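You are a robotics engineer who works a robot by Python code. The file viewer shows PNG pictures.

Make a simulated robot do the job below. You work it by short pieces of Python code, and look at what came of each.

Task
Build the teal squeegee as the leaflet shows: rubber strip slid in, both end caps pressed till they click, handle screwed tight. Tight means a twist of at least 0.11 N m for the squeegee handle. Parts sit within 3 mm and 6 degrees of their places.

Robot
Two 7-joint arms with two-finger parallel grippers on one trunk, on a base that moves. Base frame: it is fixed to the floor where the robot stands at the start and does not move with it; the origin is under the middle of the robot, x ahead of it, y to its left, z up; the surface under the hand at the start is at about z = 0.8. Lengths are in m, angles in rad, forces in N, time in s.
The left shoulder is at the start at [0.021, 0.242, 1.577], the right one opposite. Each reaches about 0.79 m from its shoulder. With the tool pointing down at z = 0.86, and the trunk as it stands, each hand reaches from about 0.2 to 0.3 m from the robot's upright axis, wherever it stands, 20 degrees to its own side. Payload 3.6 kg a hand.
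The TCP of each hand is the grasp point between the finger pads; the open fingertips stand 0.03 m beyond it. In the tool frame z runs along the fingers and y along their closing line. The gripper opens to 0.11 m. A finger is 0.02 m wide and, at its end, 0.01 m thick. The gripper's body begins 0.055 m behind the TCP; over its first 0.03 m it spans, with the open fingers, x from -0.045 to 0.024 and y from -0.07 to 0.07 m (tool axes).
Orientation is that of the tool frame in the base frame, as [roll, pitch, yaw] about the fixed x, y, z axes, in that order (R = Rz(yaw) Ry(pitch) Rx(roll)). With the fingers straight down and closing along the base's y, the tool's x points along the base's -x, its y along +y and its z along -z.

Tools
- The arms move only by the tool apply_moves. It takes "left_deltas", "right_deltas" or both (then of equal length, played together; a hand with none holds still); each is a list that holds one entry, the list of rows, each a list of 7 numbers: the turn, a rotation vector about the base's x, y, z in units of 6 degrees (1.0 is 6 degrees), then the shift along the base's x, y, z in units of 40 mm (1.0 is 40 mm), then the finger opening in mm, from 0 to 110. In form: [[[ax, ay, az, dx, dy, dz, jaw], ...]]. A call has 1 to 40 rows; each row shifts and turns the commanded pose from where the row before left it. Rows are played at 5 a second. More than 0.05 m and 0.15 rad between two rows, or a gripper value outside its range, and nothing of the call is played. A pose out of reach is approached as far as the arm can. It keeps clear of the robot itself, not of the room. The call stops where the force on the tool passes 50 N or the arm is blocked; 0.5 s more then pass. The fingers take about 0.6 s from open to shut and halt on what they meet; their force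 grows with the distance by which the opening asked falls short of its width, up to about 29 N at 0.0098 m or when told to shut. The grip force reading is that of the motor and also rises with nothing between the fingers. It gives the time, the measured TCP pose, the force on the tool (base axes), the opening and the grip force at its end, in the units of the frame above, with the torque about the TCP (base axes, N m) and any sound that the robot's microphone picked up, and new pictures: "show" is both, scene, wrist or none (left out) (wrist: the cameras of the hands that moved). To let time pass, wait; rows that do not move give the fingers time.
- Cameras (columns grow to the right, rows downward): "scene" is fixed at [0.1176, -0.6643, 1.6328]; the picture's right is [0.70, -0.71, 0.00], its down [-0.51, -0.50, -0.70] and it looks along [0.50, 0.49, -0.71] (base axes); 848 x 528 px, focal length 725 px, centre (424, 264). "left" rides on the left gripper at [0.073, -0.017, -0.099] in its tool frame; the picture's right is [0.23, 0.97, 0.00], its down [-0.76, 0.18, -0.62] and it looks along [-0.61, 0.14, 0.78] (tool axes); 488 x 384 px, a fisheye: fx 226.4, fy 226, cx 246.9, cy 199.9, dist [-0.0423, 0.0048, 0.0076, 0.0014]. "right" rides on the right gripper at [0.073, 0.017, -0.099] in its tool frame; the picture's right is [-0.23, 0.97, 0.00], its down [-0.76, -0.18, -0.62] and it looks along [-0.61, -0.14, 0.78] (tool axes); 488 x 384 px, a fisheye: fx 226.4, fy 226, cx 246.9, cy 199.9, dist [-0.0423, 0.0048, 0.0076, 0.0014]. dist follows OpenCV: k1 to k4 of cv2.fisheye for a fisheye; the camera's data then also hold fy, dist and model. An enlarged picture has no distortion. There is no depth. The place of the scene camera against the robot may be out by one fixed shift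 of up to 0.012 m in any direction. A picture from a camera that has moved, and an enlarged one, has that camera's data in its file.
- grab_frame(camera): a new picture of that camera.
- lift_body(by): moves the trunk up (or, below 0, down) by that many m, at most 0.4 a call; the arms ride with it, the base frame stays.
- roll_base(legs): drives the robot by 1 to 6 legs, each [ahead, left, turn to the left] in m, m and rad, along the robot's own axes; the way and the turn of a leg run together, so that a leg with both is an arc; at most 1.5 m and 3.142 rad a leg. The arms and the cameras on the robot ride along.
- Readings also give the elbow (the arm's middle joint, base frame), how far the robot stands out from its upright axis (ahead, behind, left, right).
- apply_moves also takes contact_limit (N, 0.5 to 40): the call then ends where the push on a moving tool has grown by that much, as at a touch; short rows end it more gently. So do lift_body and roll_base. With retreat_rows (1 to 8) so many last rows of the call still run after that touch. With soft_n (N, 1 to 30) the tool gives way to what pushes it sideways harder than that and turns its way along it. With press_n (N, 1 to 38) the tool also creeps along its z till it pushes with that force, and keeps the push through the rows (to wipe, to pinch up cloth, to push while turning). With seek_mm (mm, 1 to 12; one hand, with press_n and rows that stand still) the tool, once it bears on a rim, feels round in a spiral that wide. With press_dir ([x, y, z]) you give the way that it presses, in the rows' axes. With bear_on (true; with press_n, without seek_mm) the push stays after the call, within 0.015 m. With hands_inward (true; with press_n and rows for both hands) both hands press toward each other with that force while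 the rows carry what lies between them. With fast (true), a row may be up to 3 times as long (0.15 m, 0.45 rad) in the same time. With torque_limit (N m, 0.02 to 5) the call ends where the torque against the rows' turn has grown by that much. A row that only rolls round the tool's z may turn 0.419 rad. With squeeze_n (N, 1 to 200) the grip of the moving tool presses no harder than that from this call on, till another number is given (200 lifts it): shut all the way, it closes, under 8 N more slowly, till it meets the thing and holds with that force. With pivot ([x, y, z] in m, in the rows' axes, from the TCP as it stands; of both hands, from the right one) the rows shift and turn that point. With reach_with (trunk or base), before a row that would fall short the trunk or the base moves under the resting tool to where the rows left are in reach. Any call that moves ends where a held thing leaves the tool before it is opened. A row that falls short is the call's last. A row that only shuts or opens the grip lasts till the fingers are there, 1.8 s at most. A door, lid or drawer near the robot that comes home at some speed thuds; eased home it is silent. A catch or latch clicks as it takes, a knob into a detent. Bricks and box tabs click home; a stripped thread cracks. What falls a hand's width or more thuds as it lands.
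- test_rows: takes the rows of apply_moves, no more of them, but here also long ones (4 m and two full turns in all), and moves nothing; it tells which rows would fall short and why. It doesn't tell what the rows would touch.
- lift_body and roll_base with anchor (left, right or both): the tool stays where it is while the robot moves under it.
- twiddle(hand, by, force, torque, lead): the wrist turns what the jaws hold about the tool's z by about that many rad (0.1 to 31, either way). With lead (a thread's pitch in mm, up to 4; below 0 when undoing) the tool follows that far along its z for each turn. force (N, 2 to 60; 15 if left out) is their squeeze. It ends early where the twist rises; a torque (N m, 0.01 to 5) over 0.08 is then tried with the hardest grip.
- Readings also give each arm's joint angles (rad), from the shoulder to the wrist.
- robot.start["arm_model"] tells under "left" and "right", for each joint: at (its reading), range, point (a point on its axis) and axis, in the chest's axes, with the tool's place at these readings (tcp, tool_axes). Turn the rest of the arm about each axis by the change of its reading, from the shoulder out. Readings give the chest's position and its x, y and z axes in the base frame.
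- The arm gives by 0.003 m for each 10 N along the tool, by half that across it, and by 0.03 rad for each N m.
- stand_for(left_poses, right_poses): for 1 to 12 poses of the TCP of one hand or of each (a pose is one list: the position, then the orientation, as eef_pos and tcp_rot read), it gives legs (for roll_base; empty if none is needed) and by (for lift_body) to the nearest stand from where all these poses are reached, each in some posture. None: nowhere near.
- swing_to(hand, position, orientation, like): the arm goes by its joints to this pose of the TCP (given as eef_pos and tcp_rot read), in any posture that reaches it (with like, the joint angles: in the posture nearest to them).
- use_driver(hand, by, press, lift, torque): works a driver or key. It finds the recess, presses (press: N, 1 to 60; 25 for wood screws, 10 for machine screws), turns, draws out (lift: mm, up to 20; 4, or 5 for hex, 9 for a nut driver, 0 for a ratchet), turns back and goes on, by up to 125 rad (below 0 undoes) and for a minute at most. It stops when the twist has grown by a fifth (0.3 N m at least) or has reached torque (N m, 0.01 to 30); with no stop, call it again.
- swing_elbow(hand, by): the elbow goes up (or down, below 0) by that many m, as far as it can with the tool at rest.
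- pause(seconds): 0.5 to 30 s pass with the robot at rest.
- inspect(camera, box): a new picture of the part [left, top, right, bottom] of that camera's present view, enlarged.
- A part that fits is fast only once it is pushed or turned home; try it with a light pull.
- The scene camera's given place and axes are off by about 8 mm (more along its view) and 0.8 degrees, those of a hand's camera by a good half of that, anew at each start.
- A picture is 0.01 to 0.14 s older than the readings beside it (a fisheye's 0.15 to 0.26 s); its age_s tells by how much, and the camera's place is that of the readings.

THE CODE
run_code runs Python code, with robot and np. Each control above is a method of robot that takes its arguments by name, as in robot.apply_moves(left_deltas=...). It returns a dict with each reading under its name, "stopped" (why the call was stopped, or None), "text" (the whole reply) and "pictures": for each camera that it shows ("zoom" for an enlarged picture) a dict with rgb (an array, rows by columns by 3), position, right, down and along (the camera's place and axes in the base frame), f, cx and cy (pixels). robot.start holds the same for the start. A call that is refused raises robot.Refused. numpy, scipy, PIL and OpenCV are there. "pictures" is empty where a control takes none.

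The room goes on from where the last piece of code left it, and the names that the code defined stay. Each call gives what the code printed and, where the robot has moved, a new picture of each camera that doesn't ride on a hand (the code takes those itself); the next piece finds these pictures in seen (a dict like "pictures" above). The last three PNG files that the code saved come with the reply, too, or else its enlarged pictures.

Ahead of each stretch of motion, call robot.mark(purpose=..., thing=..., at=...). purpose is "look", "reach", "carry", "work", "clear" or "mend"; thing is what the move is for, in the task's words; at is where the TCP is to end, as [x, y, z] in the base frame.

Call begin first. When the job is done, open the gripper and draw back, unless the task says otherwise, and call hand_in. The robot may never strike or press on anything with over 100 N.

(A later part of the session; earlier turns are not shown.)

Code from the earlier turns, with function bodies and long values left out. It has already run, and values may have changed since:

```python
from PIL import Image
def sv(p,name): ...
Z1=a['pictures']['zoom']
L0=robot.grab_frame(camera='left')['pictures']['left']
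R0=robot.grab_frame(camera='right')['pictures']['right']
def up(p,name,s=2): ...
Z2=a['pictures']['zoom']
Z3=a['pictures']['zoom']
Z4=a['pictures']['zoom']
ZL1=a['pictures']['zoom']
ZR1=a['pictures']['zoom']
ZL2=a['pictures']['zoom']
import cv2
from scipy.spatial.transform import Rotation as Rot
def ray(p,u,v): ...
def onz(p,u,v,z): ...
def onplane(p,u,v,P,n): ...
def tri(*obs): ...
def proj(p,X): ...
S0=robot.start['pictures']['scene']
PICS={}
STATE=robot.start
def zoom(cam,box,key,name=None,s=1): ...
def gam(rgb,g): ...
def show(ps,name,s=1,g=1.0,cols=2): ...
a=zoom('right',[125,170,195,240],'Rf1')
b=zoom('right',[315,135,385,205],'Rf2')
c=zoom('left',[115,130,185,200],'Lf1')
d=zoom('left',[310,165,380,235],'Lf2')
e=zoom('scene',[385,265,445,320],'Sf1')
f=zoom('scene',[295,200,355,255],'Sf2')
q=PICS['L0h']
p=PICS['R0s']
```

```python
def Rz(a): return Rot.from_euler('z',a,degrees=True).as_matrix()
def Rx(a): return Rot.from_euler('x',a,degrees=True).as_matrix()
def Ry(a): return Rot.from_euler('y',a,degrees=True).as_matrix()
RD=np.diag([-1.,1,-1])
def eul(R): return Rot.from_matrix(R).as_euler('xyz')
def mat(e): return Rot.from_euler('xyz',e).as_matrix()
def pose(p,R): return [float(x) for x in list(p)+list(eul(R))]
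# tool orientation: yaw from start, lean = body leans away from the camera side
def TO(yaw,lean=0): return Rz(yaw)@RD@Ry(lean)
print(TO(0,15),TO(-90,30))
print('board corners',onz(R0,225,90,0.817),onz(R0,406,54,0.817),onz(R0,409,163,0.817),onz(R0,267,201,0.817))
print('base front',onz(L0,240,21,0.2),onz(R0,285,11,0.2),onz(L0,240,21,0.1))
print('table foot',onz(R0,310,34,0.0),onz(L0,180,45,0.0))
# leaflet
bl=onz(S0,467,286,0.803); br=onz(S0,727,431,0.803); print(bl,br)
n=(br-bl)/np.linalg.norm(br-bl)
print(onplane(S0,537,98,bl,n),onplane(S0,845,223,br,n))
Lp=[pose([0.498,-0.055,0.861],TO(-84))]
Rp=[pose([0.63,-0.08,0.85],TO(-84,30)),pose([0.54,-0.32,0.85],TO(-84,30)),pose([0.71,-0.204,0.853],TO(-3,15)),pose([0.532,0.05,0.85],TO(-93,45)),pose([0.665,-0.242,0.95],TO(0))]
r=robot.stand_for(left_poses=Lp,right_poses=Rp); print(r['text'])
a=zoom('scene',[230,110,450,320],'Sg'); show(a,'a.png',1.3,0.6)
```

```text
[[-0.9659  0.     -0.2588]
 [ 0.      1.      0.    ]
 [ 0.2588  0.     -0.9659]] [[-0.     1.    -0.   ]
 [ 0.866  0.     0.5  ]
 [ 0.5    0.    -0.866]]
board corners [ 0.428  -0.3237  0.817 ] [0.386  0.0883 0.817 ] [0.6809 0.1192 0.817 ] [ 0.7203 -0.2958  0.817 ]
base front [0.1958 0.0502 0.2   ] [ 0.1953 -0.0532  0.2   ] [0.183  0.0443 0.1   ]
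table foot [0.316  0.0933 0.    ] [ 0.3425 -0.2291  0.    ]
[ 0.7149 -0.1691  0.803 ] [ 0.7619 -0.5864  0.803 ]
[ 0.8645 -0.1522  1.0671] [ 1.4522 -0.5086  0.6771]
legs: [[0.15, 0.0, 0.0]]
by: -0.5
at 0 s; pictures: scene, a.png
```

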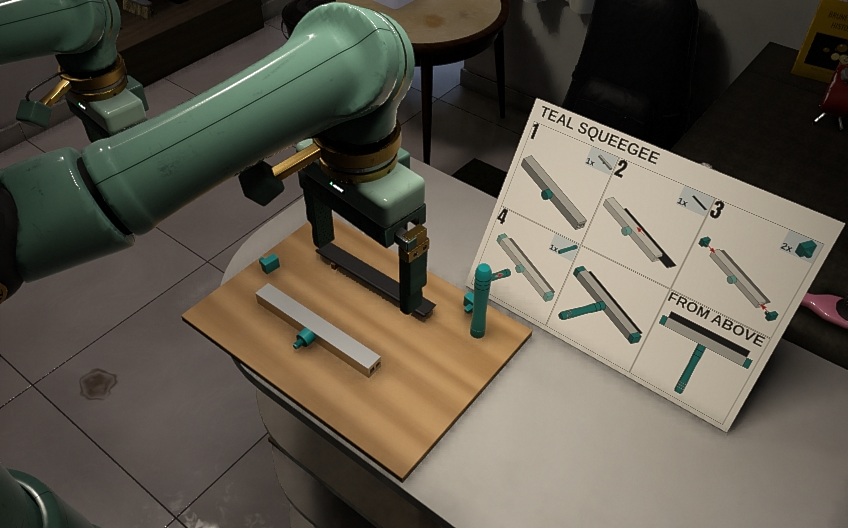

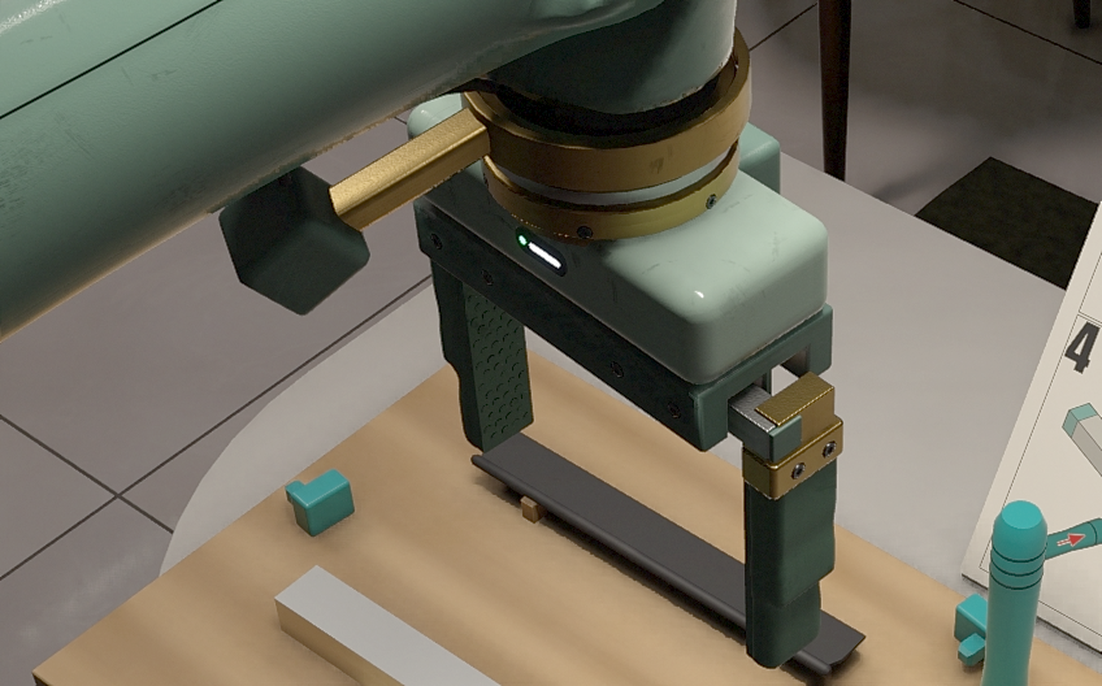

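```python
from scipy.optimize import least_squares
AM=robot.start['arm_model']
def rod(a,t):
    K=np.array([[0,-a[2],a[1]],[a[2],0,-a[0]],[-a[1],a[0],0]]); return np.eye(3)+np.sin(t)*K+(1-np.cos(t))*K@K
AMX={h:dict(at=np.array(m['at']),rg=np.array(m['range']),pt=np.array(m['point']),ax=np.array(m['axis'])/np.linalg.norm(m['axis'],axis=1)[:,None],tcp=np.array(m['tcp']),T=np.array(m['tool_axes']).T) for h,m in AM.items()}
def fk(h,q):
    m=AMX[h];R=np.eye(3);t=np.zeros(3);pts=[];axs=[]
    for i in range(7):
        pts.append(R@m['pt'][i]+t);axs.append(R@m['ax'][i])
        Ri=rod(m['ax'][i],q[i]-m['at'][i]); t=t+R@(m['pt'][i]-Ri@m['pt'][i]); R=R@Ri
    return R@m['tcp']+t,R@m['T'],np.array(pts),np.array(axs)
def ik(h,p,R,q,ch,it=30):
    m=AMX[h];q=np.array(q,float)
    for k in range(it):
        P,RR,pts,axs=fk(h,q)
        e=np.r_[np.array(p)-ch-P,0.3*Rot.from_matrix(R@RR.T).as_rotvec()]
        if np.linalg.norm(e)<2e-4: break
        J=np.vstack([np.cross(axs,P-pts).T,0.3*axs.T])
        w=np.ones(7)
        for _ in range(3):
            Jw=J*w; dq=w*(Jw.T@np.linalg.solve(Jw@Jw.T+1e-4*np.eye(6),e))
            bad=((q+dq<m['rg'][:,0]+0.03)&(dq<0))|((q+dq>m['rg'][:,1]-0.03)&(dq>0))
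            if not bad.any(): break
            w[bad]=0
        q=q+dq*min(1,0.3/max(1e-9,abs(dq).max()))
    return q,np.linalg.norm(e),pts+ch
def simpath(h,seq,ch,q=None):
    q=AMX[h]['at'] if q is None else q
    P,R,_,_=fk(h,q);P=P+ch
    for name,p,Rn in seq:
        rv=Rot.from_matrix(Rn@R.T).as_rotvec();p=np.array(p);em=0
        for s in np.linspace(0,1,16)[1:]:
            q,e,pts=ik(h,P+(p-P)*s,Rot.from_rotvec(rv*s).as_matrix()@R,q,ch);em=max(em,e)
        print(h,name.ljust(8),np.round(q,2),'err %.3f max %.3f'%(e,em),'elb',np.round(pts[3],2),'wr',np.round(pts[5],2))
        P,R=p,Rn
def chanR(az):  # stud up, left hand pointing to azimuth az
    Z=-np.array([np.cos(np.radians(az)),np.sin(np.radians(az)),0]);X=np.array([0,0,-1.]);return np.c_[X,np.cross(Z,X),Z]
for ch in ([0.15,-0.06,1.2],[0.17,-0.06,1.25]):
    ch=np.array(ch);print('chest',ch)
    C=chanR(-65);c=np.array([0.60,-0.04,1.02])
    simpath('left',[('grip',[0.498,-0.055,0.861],TO(-84)),('lift',[0.498,-0.055,0.95],TO(-84)),('up',c+C@[0,0.025,0.033],C@TO(-90))],ch)
    simpath('left',[('grip',[0.498,-0.055,0.861],TO(96)),('lift',[0.498,-0.055,0.95],TO(96)),('up',c+C@[0,0.025,0.033],C@TO(90))],ch)
    simpath('right',[('strip',[0.63,-0.08,0.85],TO(-84,30)),('ins',[0.54,-0.32,0.85],TO(-84,30)),('push',[0.52,-0.2,0.85],TO(-84,0)),('cap2',[0.707,-0.204,0.853],TO(-3,8)),('c2in',[0.515,-0.21,0.853],TO(-84,8)),('cap1',[0.532,0.045,0.85],TO(-93,45)),('c1up',[0.532,-0.1,1.0],TO(-93,45)),('c1in',c+C@[0,0.145,-0.022],C@Rx(180)@TO(-90,45)),('handle',[0.665,-0.242,0.95],TO(-45)),('screw',c+[0,0,0.12],TO(-45))],ch)
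a=zoom('right',[150,0,420,110],'tmp');b=zoom('left',[30,0,300,110],'tmp');show([a,b],'a.png',1.5,0.6)
```

```text
chest [ 0.15 -0.06  1.2 ]
left grip     [ 0.23 -0.33 -0.49  1.73  1.06 -2.82  0.25] err 0.016 max 0.016 elb [0.26 0.07 0.92] wr [ 0.5  -0.05  1.04]
left lift     [ 0.28 -0.33 -0.51  1.81  1.09 -2.82  0.27] err 0.081 max 0.081 elb [0.28 0.07 0.93] wr [ 0.49 -0.05  1.08]
left up       [ 0.09 -0.31  0.11  2.05  1.65 -1.71  1.03] err 0.000 max 0.083 elb [0.22 0.09 0.91] wr [0.48 0.15 1.02]
left grip     [ 0.09 -0.36 -0.35  1.84  0.66 -2.48  2.79] err 0.067 max 0.067 elb [0.22 0.06 0.92] wr [ 0.48 -0.01  1.02]
left lift     [ 0.07 -0.36 -0.42  1.99  0.62 -2.48  2.79] err 0.118 max 0.118 elb [0.22 0.06 0.92] wr [ 0.46 -0.01  1.06]
left up       [ 1.34 -0.36  2.52  0.79  0.1  -2.08  2.97] err 0.188 max 0.207 elb [0.45 0.09 1.11] wr [0.66 0.11 0.91]
right strip    [ 0.84 -0.37  0.8   1.05  1.75  2.72  2.85] err 0.152 max 0.152 elb [ 0.4  -0.21  1.01] wr [ 0.68 -0.31  0.99]
right ins      [ 0.96 -0.37  1.36  1.46  1.17  2.72  2.41] err 0.047 max 0.141 elb [ 0.42 -0.22  1.03] wr [ 0.58 -0.45  0.99]
right push     [ 0.18 -0.37 -0.04  1.88  1.57  2.72  3.36] err 0.015 max 0.053 elb [ 0.25 -0.19  0.92] wr [ 0.52 -0.2   1.03]
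right cap2     [ 1.04 -0.23  0.22  0.54  2.14  2.11  2.56] err 0.000 max 0.014 elb [ 0.45 -0.24  1.07] wr [ 0.73 -0.21  1.04]
right c2in     [ 0.2  -0.35  0.2   1.92  1.63  2.81  2.97] err 0.061 max 0.061 elb [ 0.26 -0.2   0.92] wr [ 0.52 -0.28  1.02]
right cap1     [ 0.46 -0.35  0.43  1.23  2.31  2.81  2.97] err 0.228 max 0.228 elb [ 0.33 -0.21  0.95] wr [ 0.61 -0.27  0.91]
right c1up     [ 0.74 -0.35  0.67  1.23  2.09  2.81  2.97] err 0.206 max 0.223 elb [ 0.39 -0.21  1.  ] wr [ 0.66 -0.32  1.01]
right c1in     [ 1.11 -0.35  1.84  1.    1.77  2.81  4.39] err 0.235 max 0.327 elb [ 0.44 -0.22  1.06] wr [ 0.63 -0.36  0.9 ]
right handle   [ 1.41 -0.35  1.35  0.42  1.07  2.01  3.19] err 0.083 max 0.214 elb [ 0.47 -0.22  1.17] wr [ 0.76 -0.21  1.13]
right screw    [ 1.51 -0.35  0.41  0.42  2.07  2.19  3.13] err 0.208 max 0.208 elb [ 0.47 -0.21  1.21] wr [ 0.74 -0.15  1.28]
chest [ 0.17 -0.06  1.25]
left grip     [ 0.19 -0.21 -0.59  1.72  1.04 -2.65  0.23] err 0.000 max 0.000 elb [0.27 0.1  0.96] wr [ 0.5  -0.05  1.05]
left lift     [ 0.14 -0.36 -0.51  1.86  0.94 -2.79  0.17] err 0.049 max 0.049 elb [0.25 0.06 0.97] wr [ 0.49 -0.05  1.1 ]
left up       [-0.03 -0.32  0.14  2.    1.7  -1.69  0.85] err 0.000 max 0.055 elb [0.21 0.09 0.95] wr [0.48 0.15 1.02]
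left grip     [ 0.05 -0.37 -0.41  1.74  0.59 -2.41  2.9 ] err 0.020 max 0.020 elb [0.23 0.06 0.97] wr [ 0.49 -0.04  1.04]
left lift     [ 0.03 -0.37 -0.45  1.95  0.64 -2.52  2.9 ] err 0.075 max 0.075 elb [0.22 0.06 0.96] wr [ 0.47 -0.03  1.09]
left up       [ 1.24 -0.37  2.49  0.91  0.26 -2.26  2.97] err 0.165 max 0.187 elb [0.46 0.09 1.13] wr [0.63 0.13 0.9 ]
right strip    [ 0.58 -0.35  0.47  1.27  1.9   2.82  2.95] err 0.130 max 0.130 elb [ 0.37 -0.21  1.02] wr [ 0.65 -0.28  1.02]
right ins      [ 0.48 -0.35  0.85  1.61  1.65  2.82  2.65] err 0.022 max 0.117 elb [ 0.34 -0.21  0.99] wr [ 0.56 -0.41  1.  ]
right push     [ 0.13 -0.38  0.05  1.92  1.35  2.95  2.97] err 0.046 max 0.046 elb [ 0.26 -0.19  0.97] wr [ 0.53 -0.23  1.06]
right cap2     [ 0.92 -0.22  0.16  0.6   2.23  2.02  2.61] err 0.000 max 0.036 elb [ 0.45 -0.24  1.09] wr [ 0.73 -0.21  1.04]
right c2in     [ 0.13 -0.42  0.15  1.94  1.42  2.97  2.95] err 0.028 max 0.028 elb [ 0.26 -0.18  0.97] wr [ 0.52 -0.25  1.06]
right cap1     [ 0.35 -0.94  0.58  1.74  1.47  2.97  2.95] err 0.130 max 0.130 elb [ 0.28 -0.06  1.07] wr [ 0.55 -0.17  1.05]
right c1up     [ 0.44 -0.98  0.59  2.02  1.42  2.97  2.93] err 0.028 max 0.119 elb [ 0.29 -0.05  1.09] wr [ 0.53 -0.22  1.12]
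right c1in     [ 1.6  -0.77  2.47  2.01  1.17  2.96  3.71] err 0.093 max 0.093 elb [ 0.43 -0.1   1.23] wr [ 0.48 -0.29  1.02]
right handle   [ 1.84 -0.53  2.48  1.37  0.82  1.11  3.03] err 0.022 max 0.075 elb [ 0.46 -0.16  1.3 ] wr [ 0.68 -0.26  1.14]
right screw    [ 1.86 -0.53  2.07  0.38  0.23  2.54  3.03] err 0.136 max 0.138 elb [ 0.46 -0.17  1.32] wr [ 0.74 -0.09  1.36]
at 0 s; pictures: a.png
```

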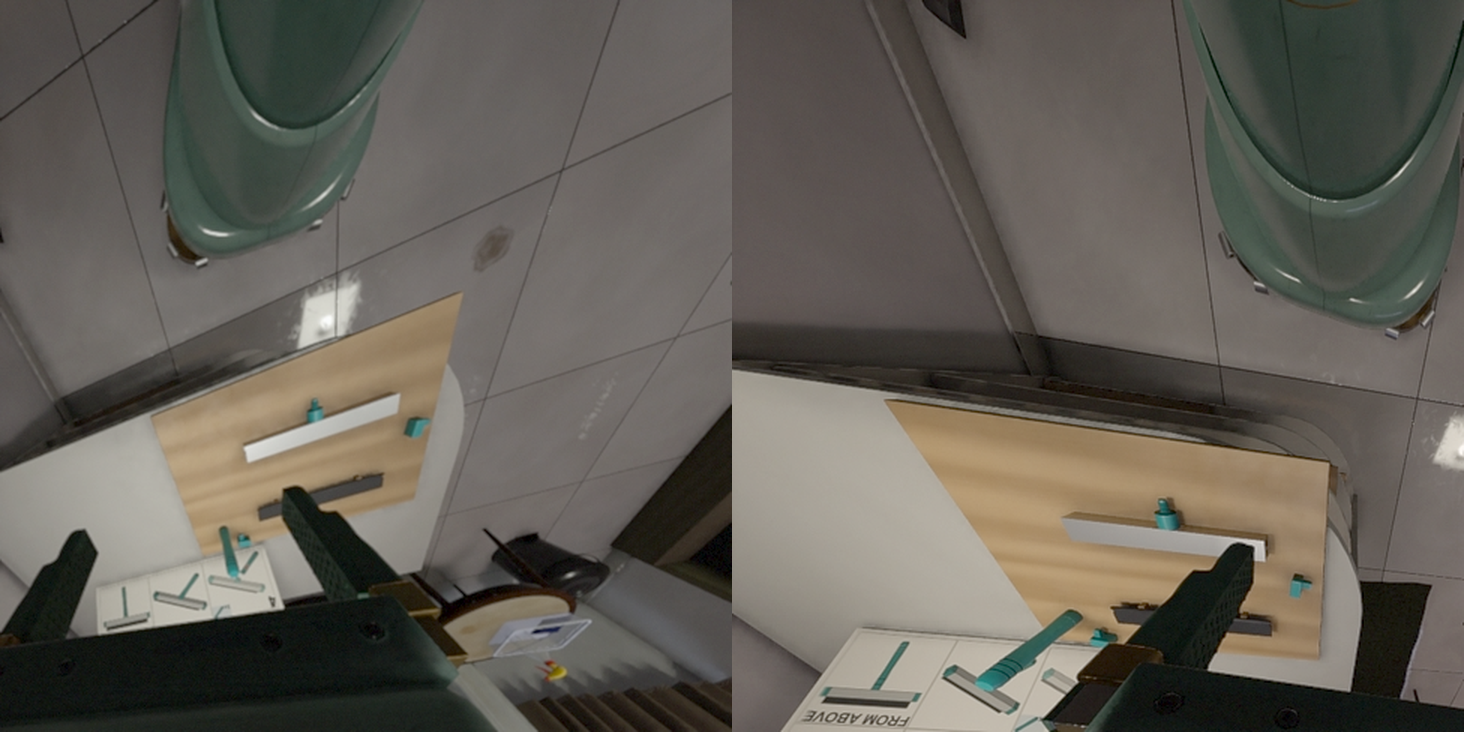

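```python
def ikq2(h,p,R,q2,br,ch):
    # fixed shoulder abduction q2; wrist branch br
    m=AMX[h];W=np.array(p)-0.19*R[:,2]-ch
    q=np.array([0.4,q2,-0.3-q2,1.4,0,0,0.])
    for k in range(25):
        P,RR,pts,axs=fk(h,q);e=W-pts[5]
        if np.linalg.norm(e)<2e-4:break
        idx=[0,2,3];J=np.cross(axs[idx],pts[5]-pts[idx]).T
        d=J.T@np.linalg.solve(J@J.T+1e-5*np.eye(3),e);q[idx]+=d*min(1,0.4/abs(d).max())
    else: return None
    best=None
    for q5,q7 in((1,1),(-2,-2),(1,-2),(-2,1)):
        q[4:]=[q5,br*1.8,q7]
        for k in range(30):
            P,RR,pts,axs=fk(h,q);e=Rot.from_matrix(R@RR.T).as_rotvec()
            if np.linalg.norm(e)<1e-3:break
            J=axs[4:].T;d=J.T@np.linalg.solve(J@J.T+1e-3*np.eye(3),e);q[4:]+=d*min(1,0.5/abs(d).max())
            q[5]=br*np.clip(br*q[5],0.05,3.1)
        else: continue
        q[4:]=(q[4:]+np.pi)%(2*np.pi)-np.pi
        return q.copy(),pts+ch
    return None
def scan(h,seq,ch,q2s=(-0.2,0.15,0.5),brs=(-1,1)):
    for name,p,R in seq:
        for q2 in q2s:
            s='%s %-7s'%(h[0],name)
            for br in brs:
                r=ikq2(h,p,R,q2,br,ch)
                if r is None: s+=' --';continue
                q,pts=r;ok=((q>AMX[h]['rg'][:,0])&(q<AMX[h]['rg'][:,1])).all()
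                if br==brs[0]: s+=' %s elb %s'%(np.round(q[:4],2),np.round(pts[3],2))
                s+=' | %s %s'%(np.round(q[4:],2),'ok' if ok else 'NO')
            print(s)
ch=np.array([0.19,-0.06,1.28])
C=chanR(-65);c=np.array([0.62,0.0,1.02])
scan('left',[('grip',[0.498,-0.055,0.861],TO(-84)),('lift',[0.498,-0.055,0.92],TO(-84)),('up',c+C@[0,0.025,0.033],C@TO(-90))],ch,brs=(-1,))
scan('right',[('strip',[0.63,-0.08,0.85],TO(96,-30)),('ins',[0.54,-0.32,0.85],TO(96,-30)),('push',[0.52,-0.2,0.85],TO(96,0)),('cap2',[0.707,-0.204,0.853],TO(177,-12)),('c2in',[0.515,-0.21,0.853],TO(96,-12)),('cap1',[0.532,0.045,0.85],TO(87,-35)),('c1in',c+C@[0,0.145,-0.022],C@Rx(180)@TO(90,-35)),('handle',[0.665,-0.242,0.95],TO(96)),('screw',[0.55,-0.1,1.06],TO(96))],ch)
```

```text
l grip    [ 0.11 -0.2  -0.6   1.71] elb [0.27 0.1  0.98] | [ 0.85 -2.46  0.08] ok
l grip    [ 0.5   0.15 -1.11  1.71] elb [0.37 0.2  1.01] | [ 1.33 -2.25  0.5 ] ok
l grip    --
l lift    --
l lift    [ 0.59  0.15 -1.09  1.84] elb [0.39 0.2  1.03] | [ 1.63 -2.52  0.79] ok
l lift    --
l up      [-0.04 -0.2   0.19  1.92] elb [0.23 0.13 0.97] | [ 1.83 -1.67  0.77] ok
l up      [-0.06  0.15 -0.09  1.92] elb [0.22 0.23 0.97] | [ 1.88 -1.2   0.65] ok
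l up      [ 0.03  0.5  -0.4   1.92] elb [0.25 0.32 1.  ] | [ 2.03 -0.74  0.45] ok
r strip   [ 0.41 -0.2  -0.14  1.25] elb [ 0.36 -0.24  1.01] | [ 1.05 -1.98 -0.78] ok | [2.89 1.98 1.06] NO
r strip   [ 0.57  0.15 -0.72  1.24] elb [ 0.4  -0.33  1.03] | [ 1.42 -1.62 -0.62] ok | [-2.69  1.62  1.55] ok
r strip   -- --
r ins     [ 0.25 -0.2   0.59  1.67] elb [ 0.31 -0.26  0.99] | [ 1.54 -2.97 -0.73] NO | [ 1.88  2.97 -0.39] NO
r ins     [0.1  0.15 0.21 1.67] elb [ 0.27 -0.35  0.98] | [ 1.63 -2.48 -0.75] ok | [2.83 2.48 0.45] ok
r ins     [ 0.09  0.5  -0.13  1.67] elb [ 0.26 -0.45  1.01] | [ 1.7  -2.01 -0.8 ] ok | [-2.77  2.01  1.01] ok
r push    [ 0.01 -0.2  -0.16  1.86] elb [ 0.24 -0.23  0.98] | [ 0.72 -2.43 -0.64] ok | [2.   2.43 0.64] ok
r push    [ 0.12  0.15 -0.47  1.86] elb [ 0.27 -0.34  0.98] | [ 1.13 -2.43 -0.22] ok | [2.41 2.43 1.05] ok
r push    [ 0.43  0.5  -0.96  1.86] elb [ 0.34 -0.43  1.03] | [ 1.35 -2.09  0.01] ok | [3.07 2.09 1.74] NO
r cap2    [ 0.91 -0.2   0.15  0.49] elb [ 0.47 -0.24  1.12] | [ 0.43 -1.96 -2.34] ok | [ 2.29  1.96 -0.48] ok
r cap2    -- --
r cap2    -- --
r c2in    [-0.01 -0.2  -0.01  1.9 ] elb [ 0.24 -0.24  0.97] | [ 0.98 -2.48 -0.69] ok | [2.18 2.48 0.51] ok
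r c2in    [ 0.05  0.15 -0.29  1.9 ] elb [ 0.25 -0.34  0.97] | [ 1.25 -2.34 -0.4 ] ok | [2.65 2.34 1.01] ok
r c2in    [ 0.24  0.5  -0.67  1.9 ] elb [ 0.3  -0.44  1.01] | [ 1.37 -1.99 -0.25] ok | [-3.08  1.99  1.59] NO
r cap1    [ 0.17 -0.2  -0.57  1.48] elb [ 0.29 -0.22  0.99] | [ 0.91 -1.64 -0.45] ok | [3.07 1.64 1.7 ] NO
r cap1    [ 0.61  0.15 -1.23  1.48] elb [ 0.4  -0.32  1.03] | [ 1.18 -1.18 -0.11] ok | [-2.61  1.18  2.39] ok
r cap1    -- --
r c1in    [-0.19 -0.2   0.03  2.03] elb [ 0.18 -0.24  0.97] | [ 1.94 -1.83  0.84] ok | [-2.36  1.83  2.82] ok
r c1in    [-0.16  0.15 -0.22  2.03] elb [ 0.19 -0.34  0.97] | [ 1.94 -1.35  0.68] ok | [-1.96  1.35  3.06] NO
r c1in    [-0.01  0.5  -0.53  2.03] elb [ 0.23 -0.44  1.  ] | [ 2.04 -0.86  0.47] ok | [-1.55  0.86 -3.12] NO
r handle  [ 0.55 -0.2   0.04  1.49] elb [ 0.4  -0.24  1.04] | [ 1.01 -2.78 -0.48] ok | [1.71 2.78 0.22] ok
r handle  [ 0.61  0.15 -0.38  1.49] elb [ 0.41 -0.34  1.04] | [ 1.51 -2.69 -0.14] ok | [2.37 2.69 0.72] ok
r handle  [ 0.92  0.5  -1.01  1.49] elb [ 0.45 -0.43  1.12] | [ 1.7  -2.1  -0.17] ok | [-2.87  2.1   1.54] NO
r screw   -- --
r screw   -- --
r screw   -- --
at 0 s; pictures: none, as the robot has not moved
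```

```python
for q4 in (0.035,0.2,0.35,0.5,0.7):
    P,R,pts,ax=fk('right',[0,0,0,q4,0,0,0]);print(q4,np.linalg.norm(pts[5]-pts[1]))
p=PICS['Sg']
off=np.array([0,0,0])
print('tip corner',onz(PICS['Sf2'],372,996-528,1.1346),onz(PICS['Sf2'],518,906-528,1.1346))
for x in (0.445,0.468):
    print(x,[onplane(p,u/1.3,v/1.3,[x,0,0],[1,0,0]) for u,v in [(780,150),(828,235),(831,365)]])
a=zoom('right',[215,0,365,90],'Rb');b=zoom('left',[140,0,310,90],'Lb');show([a,b],'a.png',1.5,0.6)
a=zoom('scene',[130,330,470,528],'Sb');show(a,'b.png',1.2,0.6)
a=zoom('scene',[0,20,200,160],'Sl');show(a,'c.png',1.0,0.6)
```

```text
0.035 0.6008768191299761
0.2 0.6027757831851545
0.35 0.6009494120949717
0.5 0.5957496829125051
0.7 0.5836227685910521
tip corner [ 0.4112 -0.2296  1.1346] [ 0.4305 -0.23    1.1346]
0.445 [array([ 0.445 , -0.3253,  1.2801]), array([ 0.445 , -0.3419,  1.2629]), array([ 0.445 , -0.343 ,  1.2204])]
0.468 [array([ 0.468 , -0.3015,  1.2554]), array([ 0.468 , -0.3192,  1.2369]), array([ 0.468 , -0.3204,  1.1915])]
at 0 s; pictures: a.png, b.png, c.png
```

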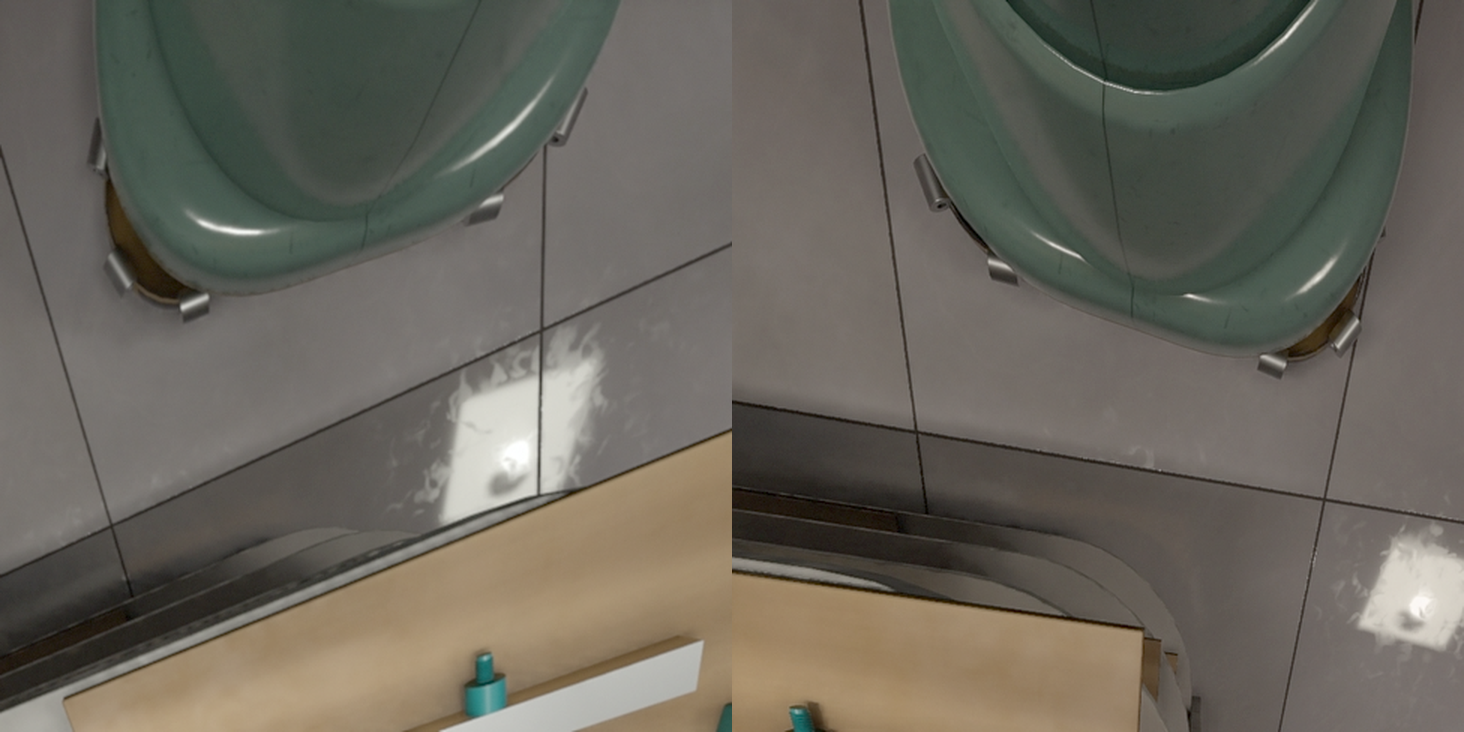

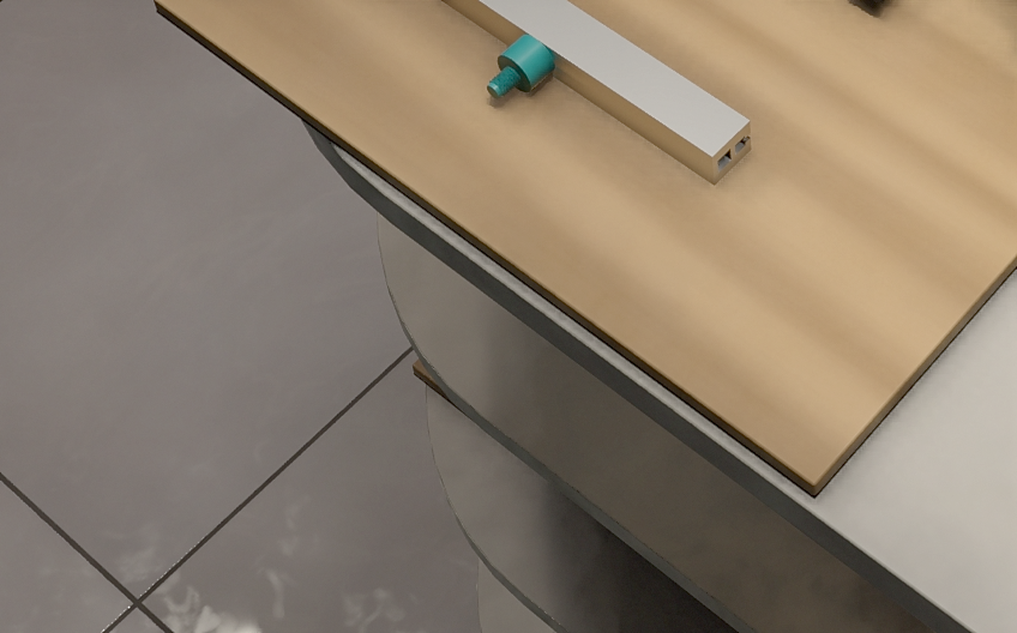

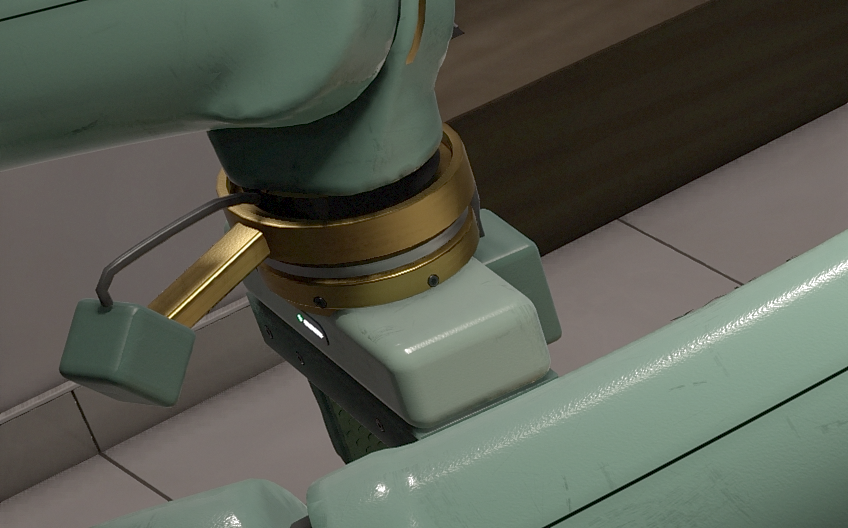

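```python
a=PICS['Rb'];b=PICS['Lb']
f=lambda u,v:(u/1.5,v/1.5); g=lambda u,v:((u-732)/1.5,v/1.5)
print('tile',tri((a,*f(112,524)),(b,*g(917,431))),tri((a,*f(541,330)),(b,*g(1325,498))))
print('rollerR',tri((a,*f(196,320)),(b,*g(1004,284))),'rollerL',tri((a,*f(483,223)),(b,*g(1270,377))))
for z in (0,0.1,0.3):
  print(z,onz(a,*f(130,595),z),onz(a,*f(290,530),z),onz(b,*g(735,487),z),onz(b,*g(927,512),z),onz(b,*g(1080,541),z))
print('top edge',onz(a,*f(0,706),0.803),onz(a,*f(460,525),0.803))
HD=10
def tob(seq,base,hd): 
    return [(n,Rz(-hd)@(np.array(p)-[base[0],base[1],0]),Rz(-hd)@R) for n,p,R in seq]
base=[0.13,-0.07];ch=np.array([0,0,1.22])
C=chanR(-60);c=np.array([0.60,0.02,0.97])
scan('left',tob([('grip',[0.498,-0.055,0.861],TO(-84)),('lift',[0.498,-0.055,0.92],TO(-84)),('up',c+C@[0,0.025,0.033],C@TO(-90))],base,HD),ch,brs=(-1,))
scan('right',tob([('strip',[0.63,-0.055,0.85],TO(96,-20)),('ins',[0.54,-0.30,0.85],TO(96,-20)),('push',[0.52,-0.2,0.85],TO(96,0)),('cap2',[0.706,-0.204,0.851],TO(177,-8)),('c2in',[0.515,-0.21,0.853],TO(96,-8)),('cap1',[0.532,0.045,0.85],TO(87,-35)),('c1in',c+C@[0,0.145,-0.022],C@Rx(180)@TO(90,-35)),('handle',[0.665,-0.242,0.95],TO(96))],base,HD),ch,brs=(-1,))
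```

```text
tile (array([ 0.3507, -0.2971,  0.0522]), [3.2, 3.2]) (array([0.29  , 0.2745, 0.054 ]), [1.9, 1.9])
rollerR (array([ 0.1977, -0.1557,  0.1596]), [2.6, 2.6]) rollerL (array([0.1997, 0.1552, 0.1611]), [0.9, 0.9])
0 [ 0.4452 -0.2926  0.    ] [ 0.4215 -0.0395  0.    ] [ 0.4768 -0.5871  0.    ] [ 0.442  -0.3073  0.    ] [ 0.4248 -0.0748  0.    ]
0.1 [ 0.4384 -0.2903  0.1   ] [ 0.4165 -0.0573  0.1   ] [ 0.4633 -0.5278  0.1   ] [ 0.4315 -0.2719  0.1   ] [ 0.4158 -0.0592  0.1   ]
0.3 [ 0.4246 -0.2859  0.3   ] [ 0.4065 -0.0929  0.3   ] [ 0.4364 -0.409   0.3   ] [ 0.4106 -0.201   0.3   ] [ 0.3978 -0.0281  0.3   ]
top edge [ 0.4274 -0.368   0.803 ] [ 0.4003 -0.092   0.803 ]
l grip    [ 0.5  -0.2  -0.79  1.48] elb [0.18 0.16 0.97] | [ 1.29 -2.58  0.29] ok
l grip    --
l grip    --
l lift    --
l lift    --
l lift    --
l up      [ 0.15 -0.2   0.08  1.71] elb [0.09 0.18 0.92] | [ 1.77 -1.6   0.75] ok
l up      [ 0.18  0.15 -0.25  1.71] elb [0.1  0.28 0.92] | [ 1.88 -1.14  0.64] ok
l up      [ 0.37  0.5  -0.69  1.71] elb [0.14 0.37 0.96] | [ 2.19 -0.65  0.36] ok
r strip   [ 0.57 -0.2  -0.07  1.26] elb [ 0.21 -0.18  0.98] | [ 0.99 -2.2  -0.52] ok
r strip   [ 0.69  0.15 -0.62  1.26] elb [ 0.24 -0.27  1.  ] | [ 1.39 -1.91 -0.32] ok
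r strip   --
r ins     --
r ins     [0.17 0.15 0.27 1.85] elb [ 0.1  -0.3   0.92] | [ 1.86 -2.92 -0.2 ] NO
r ins     [ 0.12  0.5  -0.02  1.85] elb [ 0.08 -0.39  0.95] | [ 1.74 -2.31 -0.39] ok
r push    [ 0.16 -0.2   0.    1.93] elb [ 0.1  -0.18  0.92] | [ 1.2  -3.   -0.16] NO
r push    [ 0.21  0.15 -0.27  1.93] elb [ 0.11 -0.28  0.92] | [ 1.65 -3.    0.28] NO
r push    [ 0.38  0.5  -0.63  1.93] elb [ 0.15 -0.38  0.97] | [ 1.61 -2.45  0.21] ok
r cap2    [ 0.94 -0.2   0.54  0.75] elb [ 0.28 -0.19  1.06] | [ 0.2  -2.14 -2.38] ok
r cap2    [ 0.92  0.15 -0.43  0.75] elb [ 0.28 -0.28  1.05] | [ 1.23 -2.16 -1.98] ok
r cap2    --
r c2in    --
r c2in    [ 0.16  0.15 -0.15  1.98] elb [ 0.1  -0.28  0.92] | [ 1.64 -2.85  0.09] ok
r c2in    [ 0.27  0.5  -0.46  1.98] elb [ 0.12 -0.38  0.96] | [ 1.6  -2.36  0.04] ok
r cap1    [ 0.29 -0.2  -0.37  1.57] elb [ 0.13 -0.17  0.94] | [ 1.   -1.86 -0.29] ok
r cap1    [ 0.52  0.15 -0.82  1.57] elb [ 0.19 -0.27  0.96] | [ 1.22 -1.52 -0.06] ok
r cap1    --
r c1in    [-0.08 -0.2   0.17  1.99] elb [ 0.02 -0.18  0.91] | [ 1.98 -1.88  0.9 ] ok
r c1in    [-0.09  0.15 -0.09  1.99] elb [ 0.02 -0.29  0.91] | [ 1.98 -1.39  0.73] ok
r c1in    [-0.    0.5  -0.39  1.99] elb [ 0.05 -0.38  0.94] | [ 2.09 -0.93  0.51] ok
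r handle  --
r handle  --
r handle  [ 0.85  0.5  -0.61  1.47] elb [ 0.25 -0.38  1.05] | [ 1.86 -2.55  0.03] ok
at 0 s; pictures: none, as the robot has not moved
```

```python
from scipy.interpolate import PchipInterpolator
from scipy.spatial.transform import Slerp
def cur(h): return np.array(STATE[h+'_eef_pos']),mat(STATE[h+'_tcp_rot'])
JAW={'left':110.,'right':110.}
def upd(r,verbose=True):
    global STATE
    STATE=r
    if verbose: print(r['text'])
    return r
def sample(h,wps,n,ts=None,ease=True,start=None):
    P,R=start or cur(h)
    Ps=[P]+[np.array(w[0],float) for w in wps];Rs=[R]+[w[1] for w in wps];Js=[JAW[h]]+[w[2] for w in wps]
    if ts is None:
        d=[max(np.linalg.norm(Ps[i+1]-Ps[i])/0.04,Rot.from_matrix(Rs[i+1]@Rs[i].T).magnitude()/0.12,1e-3) for i in range(len(wps))]
        ts=np.cumsum(d)/sum(d)
    ts=np.r_[0,ts];ts[-1]=1
    s=np.linspace(0,1,n+1)
    if ease and n>=4:
        v=np.minimum(1,np.minimum(np.arange(n)+0.7,n-np.arange(n)-0.3)/min(3,n/3));s=np.r_[0,np.cumsum(v)/v.sum()];s[-1]=1
    s=np.clip(s,0,1)
    return PchipInterpolator(ts,np.array(Ps))(s),Slerp(ts,Rot.from_matrix(np.array(Rs)))(s),np.interp(s,ts,Js)
def rows(h,wps,n,ts=None,ease=True,start=None):
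    P,R,J=sample(h,wps,n,ts,ease,start)
    return [[float(x) for x in np.r_[(R[i+1]*R[i].inv()).as_rotvec()/np.radians(6),(P[i+1]-P[i])/0.04,J[i+1]]] for i in range(n)]
def play(left=None,right=None,test=False,verbose=True,**kw):
    a={}
    if left is not None:a['left_deltas']=[left]
    if right is not None:a['right_deltas']=[right]
    if test:
        for k,v in a.items():
            v=np.array(v[0]);print(k,'max step',np.linalg.norm(v[:,3:6],axis=1).max()*0.04,np.linalg.norm(v[:,:3],axis=1).max()*np.radians(6))
        r=robot.test_rows(**a);print(r['text']);return r
    r=robot.apply_moves(**a,**kw)
    if left is not None:JAW['left']=left[-1][6]
    if right is not None:JAW['right']=right[-1][6]
    return upd(r,verbose)
Ph=np.array([0.469,-0.07,1.22]);Rh=TO(90,-20)
for q2 in(-0.2,0,0.15):
    r=ikq2('right',Ph,Rh,q2,-1,np.array(STATE['chest position']));print(r and r[0])
qh=ikq2('right',Ph,Rh,0.0,-1,np.array(STATE['chest position']))[0]
q0=np.array(STATE['right_joint angles']);P0=cur('right')[0]
for s in np.linspace(0,1,11):
    P,R,_,_=fk('right',q0+(qh-q0)*s);P=P+STATE['chest position'];u=(Ph-P0)/np.linalg.norm(Ph-P0);d=P-P0
    print(round(s,1),P,R[:,2],round(np.linalg.norm(d-u*(d@u)),3))
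play(left=rows('left',[([0.355,0.14,1.21],TO(-90),60)],16),test=True)
```

```text
[ 0.5011 -0.2    -0.0992  1.4133  1.1192 -2.3749 -0.4243]
[ 0.5471  0.     -0.3523  1.4135  1.3226 -2.2337 -0.3065]
[ 0.6218  0.15   -0.568   1.4131  1.444  -2.0642 -0.2605]
0.0 [ 0.4334 -0.2825  1.1648] [ 0.0012  0.0006 -1.    ] 0.0
0.1 [ 0.4784 -0.3481  1.1956] [ 0.1925 -0.4234 -0.8853] 0.071
0.2 [ 0.535  -0.3811  1.2615] [ 0.4513 -0.6772 -0.5812] 0.163
0.3 [ 0.5894 -0.3668  1.3432] [ 0.7054 -0.6831 -0.1892] 0.251
0.4 [ 0.6281 -0.3054  1.416 ] [ 0.8829 -0.4408  0.1619] 0.311
0.5 [ 0.6416 -0.2118  1.4581] [ 0.9338 -0.0288  0.3567] 0.323
0.6 [ 0.6276 -0.1115  1.4571] [0.8455 0.4198 0.33  ] 0.285
0.7 [ 0.5914 -0.0323  1.4141] [0.6456 0.7585 0.0892] 0.208
0.8 [0.5442 0.004  1.3443] [ 0.3924  0.8738 -0.2874] 0.117
0.9 [ 0.4994 -0.0111  1.2712] [ 0.1566  0.7216 -0.6744] 0.039
1.0 [ 0.469  -0.0701  1.2201] [-0.      0.342  -0.9397] 0.0
left_deltas max step 0.010894208671566888 0.11734246776526269
every row is in reach
at 0 s; pictures: scene
```

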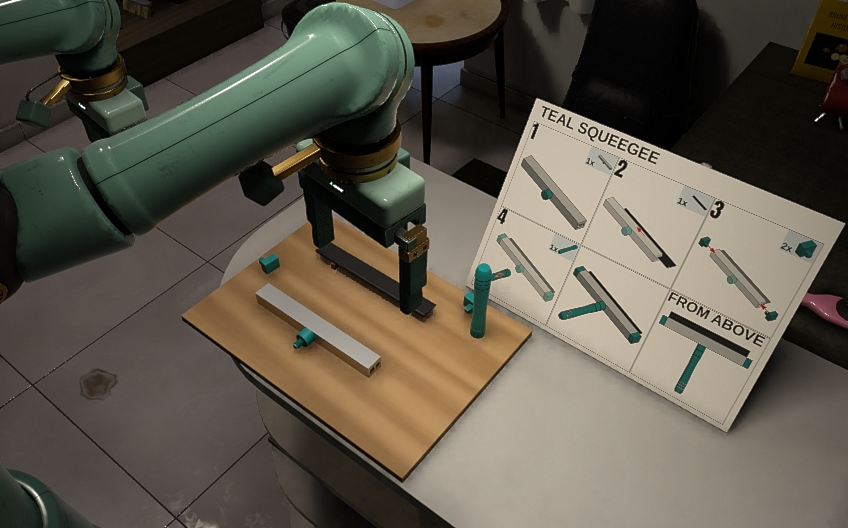

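```python
def fproj(p,X):
    d=np.array(X)-p['position'];x,y,z=d@p['right'],d@p['down'],d@p['along']
    if p.get('model')!='fisheye': return np.array([p['cx']+p['f']*x/z,p['cy']+p['f']*y/z])
    r=np.hypot(x,y);th=np.arctan2(r,z);k=p['dist'];td=th*(1+k[0]*th**2+k[1]*th**4+k[2]*th**6+k[3]*th**8)
    return np.array([p['cx']+p['f']*td*x/r,p['cy']+p['fy']*td*y/r])
CAL={c:np.zeros(6) for c in('scene','left','right')}
def cor(p,cal=None):
    c=(cal or CAL)[p['cam']];M=np.c_[p['right'],p['down'],p['along']]
    U,_,Vt=np.linalg.svd(M);M=U@Vt
    q=dict(p);q['position']=p['position']+M@c[3:];M2=M@Rot.from_rotvec(c[:3]).as_matrix()
    q['right'],q['down'],q['along']=M2.T;return q
def frame(cam,key=None):
    p=robot.grab_frame(camera=cam)['pictures'][cam];p['cam']=cam
    if key:PICS[key]=p
    return p
def zat(cam,X,key,size=60,fr=None):
    fr=fr or frame(cam);u,v=fproj(cor(fr),X);H,W=fr['rgb'].shape[:2]
    u=np.clip(u,size/2,W-size/2);v=np.clip(v,size/2,H-size/2)
    return zoom(cam,[u-size/2,v-size/2,u+size/2,v+size/2],key)
for k,p,c in(('Z1',Z1,'scene'),('Z2',Z2,'scene'),('Z3',Z3,'scene'),('Z4',Z4,'scene'),('ZL1',ZL1,'left'),('ZL2',ZL2,'left'),('ZR1',ZR1,'right'),('S0',S0,'scene'),('R0',R0,'right'),('L0',L0,'left')): p['cam']=c;PICS[k]=p
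for k in('Sf1','Sf2'):PICS[k]['tcp']=cur('right')[0];PICS[k]['rot']=np.array(STATE['right_tcp_rot'])
OBS=[]
def ob(key,s=1,o=(0,0),**pts):
    for n,(u,v) in pts.items():
        OBS[:]=[x for x in OBS if not(x[0]==key and x[1]==n)]
        OBS.append([key,n,(u-o[0])/s,(v-o[1])/s])
ob('Z1',cNR=(636,434),cFR=(691,381),cNL=(140,102),cFL=(197,58))
ob('ZL1',cNR=(104,187),cFR=(122,222),cNL=(399,222),cFL=(401,251),bFL=(479,394))
ob('ZR1',cNR=(68,262),cFR=(74,289),cNL=(335,171),cFL=(330,203),bFL=(359,352))
ob('Z2',cNR=(334,313),cFR=(499,153));ob('Z4',cNL=(97,449),cFL=(181,383))
ob('ZL2',cNL=(211,81),cFL=(217,157),sFL=(241,438))
ob('R0s',2,cNR=(25,207),cFR=(43,301),sFR=(111,661),sFL=(858,452))
ob('L0h',2,sFR=(858,391),hT=(244,678),cFR=(641,9));ob('R0h',2,sFR=(804,150),hT=(459,864),bFR=(37,610));ob('Z3',hT=(624,73));ob('Sf1',sFR=(629,380))
ob('Rb',1.5,t1=(112,524),t2=(541,330),bNR=(65,697));ob('Lb',1.5,(732,0),t1=(917,431),t2=(1325,498));ob('Sb',1.2,t2=(136,602),bNR=(815,484))
# pad corners: P + sign of tool x + sign of tool y
ob('Rf1',Ppm=(321,89),Pmm=(389,213));ob('Rf2',1,(488,0),Ppp=(587,141),Pmp=(584,280))
ob('Lf1',1,(0,488),Ppm=(394,618),Pmm=(392,762));ob('Lf2',1,(488,488),Ppp=(635,588),Pmp=(563,711))
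ob('Sf2',Ppp=(372,996-528),Pmp=(518,906-528))
PT={};FG=np.array([0.010,0.030,0.0])
def bundle(verbose=True):
    global FG
    names=sorted({o[1] for o in OBS if o[1][0]!='P'})
    for n in names:
        if n not in PT: PT[n]=tri(*[(cor(PICS[o[0]]),o[2],o[3]) for o in OBS if o[1]==n])[0]
    cams=['scene','left','right']
    x0=np.r_[np.concatenate([CAL[c] for c in cams]),FG,np.concatenate([PT[n] for n in names])]
    def un(x): return {c:x[6*i:6*i+6] for i,c in enumerate(cams)},x[18:21],{n:x[21+3*i:24+3*i] for i,n in enumerate(names)}
    def res(x,det=False):
        cal,fg,pt=un(x);r=[];cp={k:cor(PICS[k],cal) for k in {o[0] for o in OBS}};D=[]
        for k,n,u,v in OBS:
            p=cp[k]
            if n[0]=='P':
                X=p['tcp']+mat(p['rot'])@np.array([fg[0]*(1 if n[1]=='p' else -1),(p.get('open',0.1102)/2+fg[2])*(1 if n[2]=='p' else -1),fg[1]])
            else: X=pt[n]
            dist=np.linalg.norm(X-p['position']);e=fproj(p,X)-[u,v]
            r+=list(e/np.sqrt(1.0+(p['f']*0.0008)**2+(p['f']*0.00015/dist)**2));D.append((k,n,e,e/p['f']*dist*1000))
        r+=list(cal['scene']/np.r_[[0.012]*3,[0.012]*3])
        for c in('left','right'): r+=list(cal[c]/np.r_[[0.007]*3,[0.004]*3])
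        r+=list((fg-[0.010,0.030,0])/[0.001,0.0007,0.0005])
        for grp in(['cNR','cFR','cNL','cFL'],['bFL','bFR','bNR','bNL'],['sFL','sFR'],['t1','t2']):
            z=np.array([pt[n][2] for n in grp if n in pt]);r+=list((z-z.mean())/0.0002)
        return D if det else np.array(r)
    s=least_squares(res,x0,loss='soft_l1',x_scale=0.001)
    cal,FG,pt=un(s.x);CAL.update(cal);PT.update(pt)
    sd=np.sqrt(np.diag(np.linalg.inv(s.jac.T@s.jac)))
    if verbose:
        print('cost',s.cost,len(s.fun)-len(x0))
        for i,c in enumerate(cams):print(c,np.degrees(CAL[c][:3]),CAL[c][3:]*1000,'sd',np.round(sd[6*i:6*i+6]*1000,1))
        print('FG',FG)
        for i,n in enumerate(names):print(n,PT[n],np.round(sd[21+3*i:24+3*i]*1000,1))
        for k,n,e,mm in res(s.x,True):
            if np.linalg.norm(e)>2.5:print('  res',k,n,np.round(e,1),np.round(mm,1))
bundle()
for cam in('left','right'):
    fr=frame(cam)
    for n,X in dict(cR=(PT['cNR']+PT['cFR'])/2,cL=(PT['cNL']+PT['cFL'])/2,bFL=PT['bFL'],bNR=PT['bNR'],bNL=[0.386,0.088,0.817],boss=[0.47,-0.083,0.828]).items(): zat(cam,X,cam[0].upper()+'0'+n,60,fr)
fr=frame('scene')
for n,X in dict(bNL=[0.386,0.088,0.817],boss=[0.47,-0.083,0.828],bFR=PT['bFR']).items(): zat('scene',X,'S0'+n,60,fr)
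show([PICS[c+'0'+n] for c in 'LR' for n in('cR','cL','boss')],'a.png',1,0.8,3)
show(PICS['S0boss'],'b.png',1,0.7)
```

```text
cost 14.454353128723543 75
scene [-0.1959  0.533  -0.279 ] [ -1.2435 -11.3157  17.378 ] sd [3.7 3.5 3.2 2.4 2.6 3.9]
left [ 0.0175  0.7304 -0.1348] [-4.2785 -2.7084  2.7882] sd [4.5 2.9 1.6 0.5 0.8 1.3]
right [ 0.0584 -0.1693 -0.3577] [-1.0197 -2.8998  1.7681] sd [3.9 2.9 1.7 0.5 0.8 1.3]
FG [0.0096 0.0298 0.    ]
bFL [0.6789 0.1211 0.8076] [3.2 1.6 3.2]
bFR [ 0.728  -0.2973  0.8076] [3.3 1.4 3.2]
bNR [ 0.4297 -0.3292  0.8076] [1.9 1.2 3.2]
cFL [0.5019 0.03   0.8321] [1.6 0.7 2.2]
cFR [ 0.5273 -0.189   0.8321] [1.7 0.8 2.2]
cNL [0.4764 0.0271 0.8321] [1.5 0.7 2.2]
cNR [ 0.5012 -0.1919  0.8321] [1.6 0.7 2.2]
hT [ 0.6667 -0.2439  0.9451] [1.9 0.9 2.2]
sFL [0.6281 0.0428 0.8258] [2.3 0.9 2.6]
sFR [ 0.6531 -0.1737  0.8258] [2.2 0.9 2.6]
t1 [ 0.35   -0.3063  0.0038] [ 4.9  3.3 14.3]
t2 [0.2829 0.2864 0.0038] [ 4.5  5.1 14.3]
  res ZL1 cFR [-2.2 -1.2] [-2.5 -1.4]
  res Z2 cFR [ 1.6 -2.3] [ 0.2 -0.2]
  res Sf2 Ppp [2.8 0.1] [0.3 0. ]
at 0 s; pictures: a.png, b.png
```

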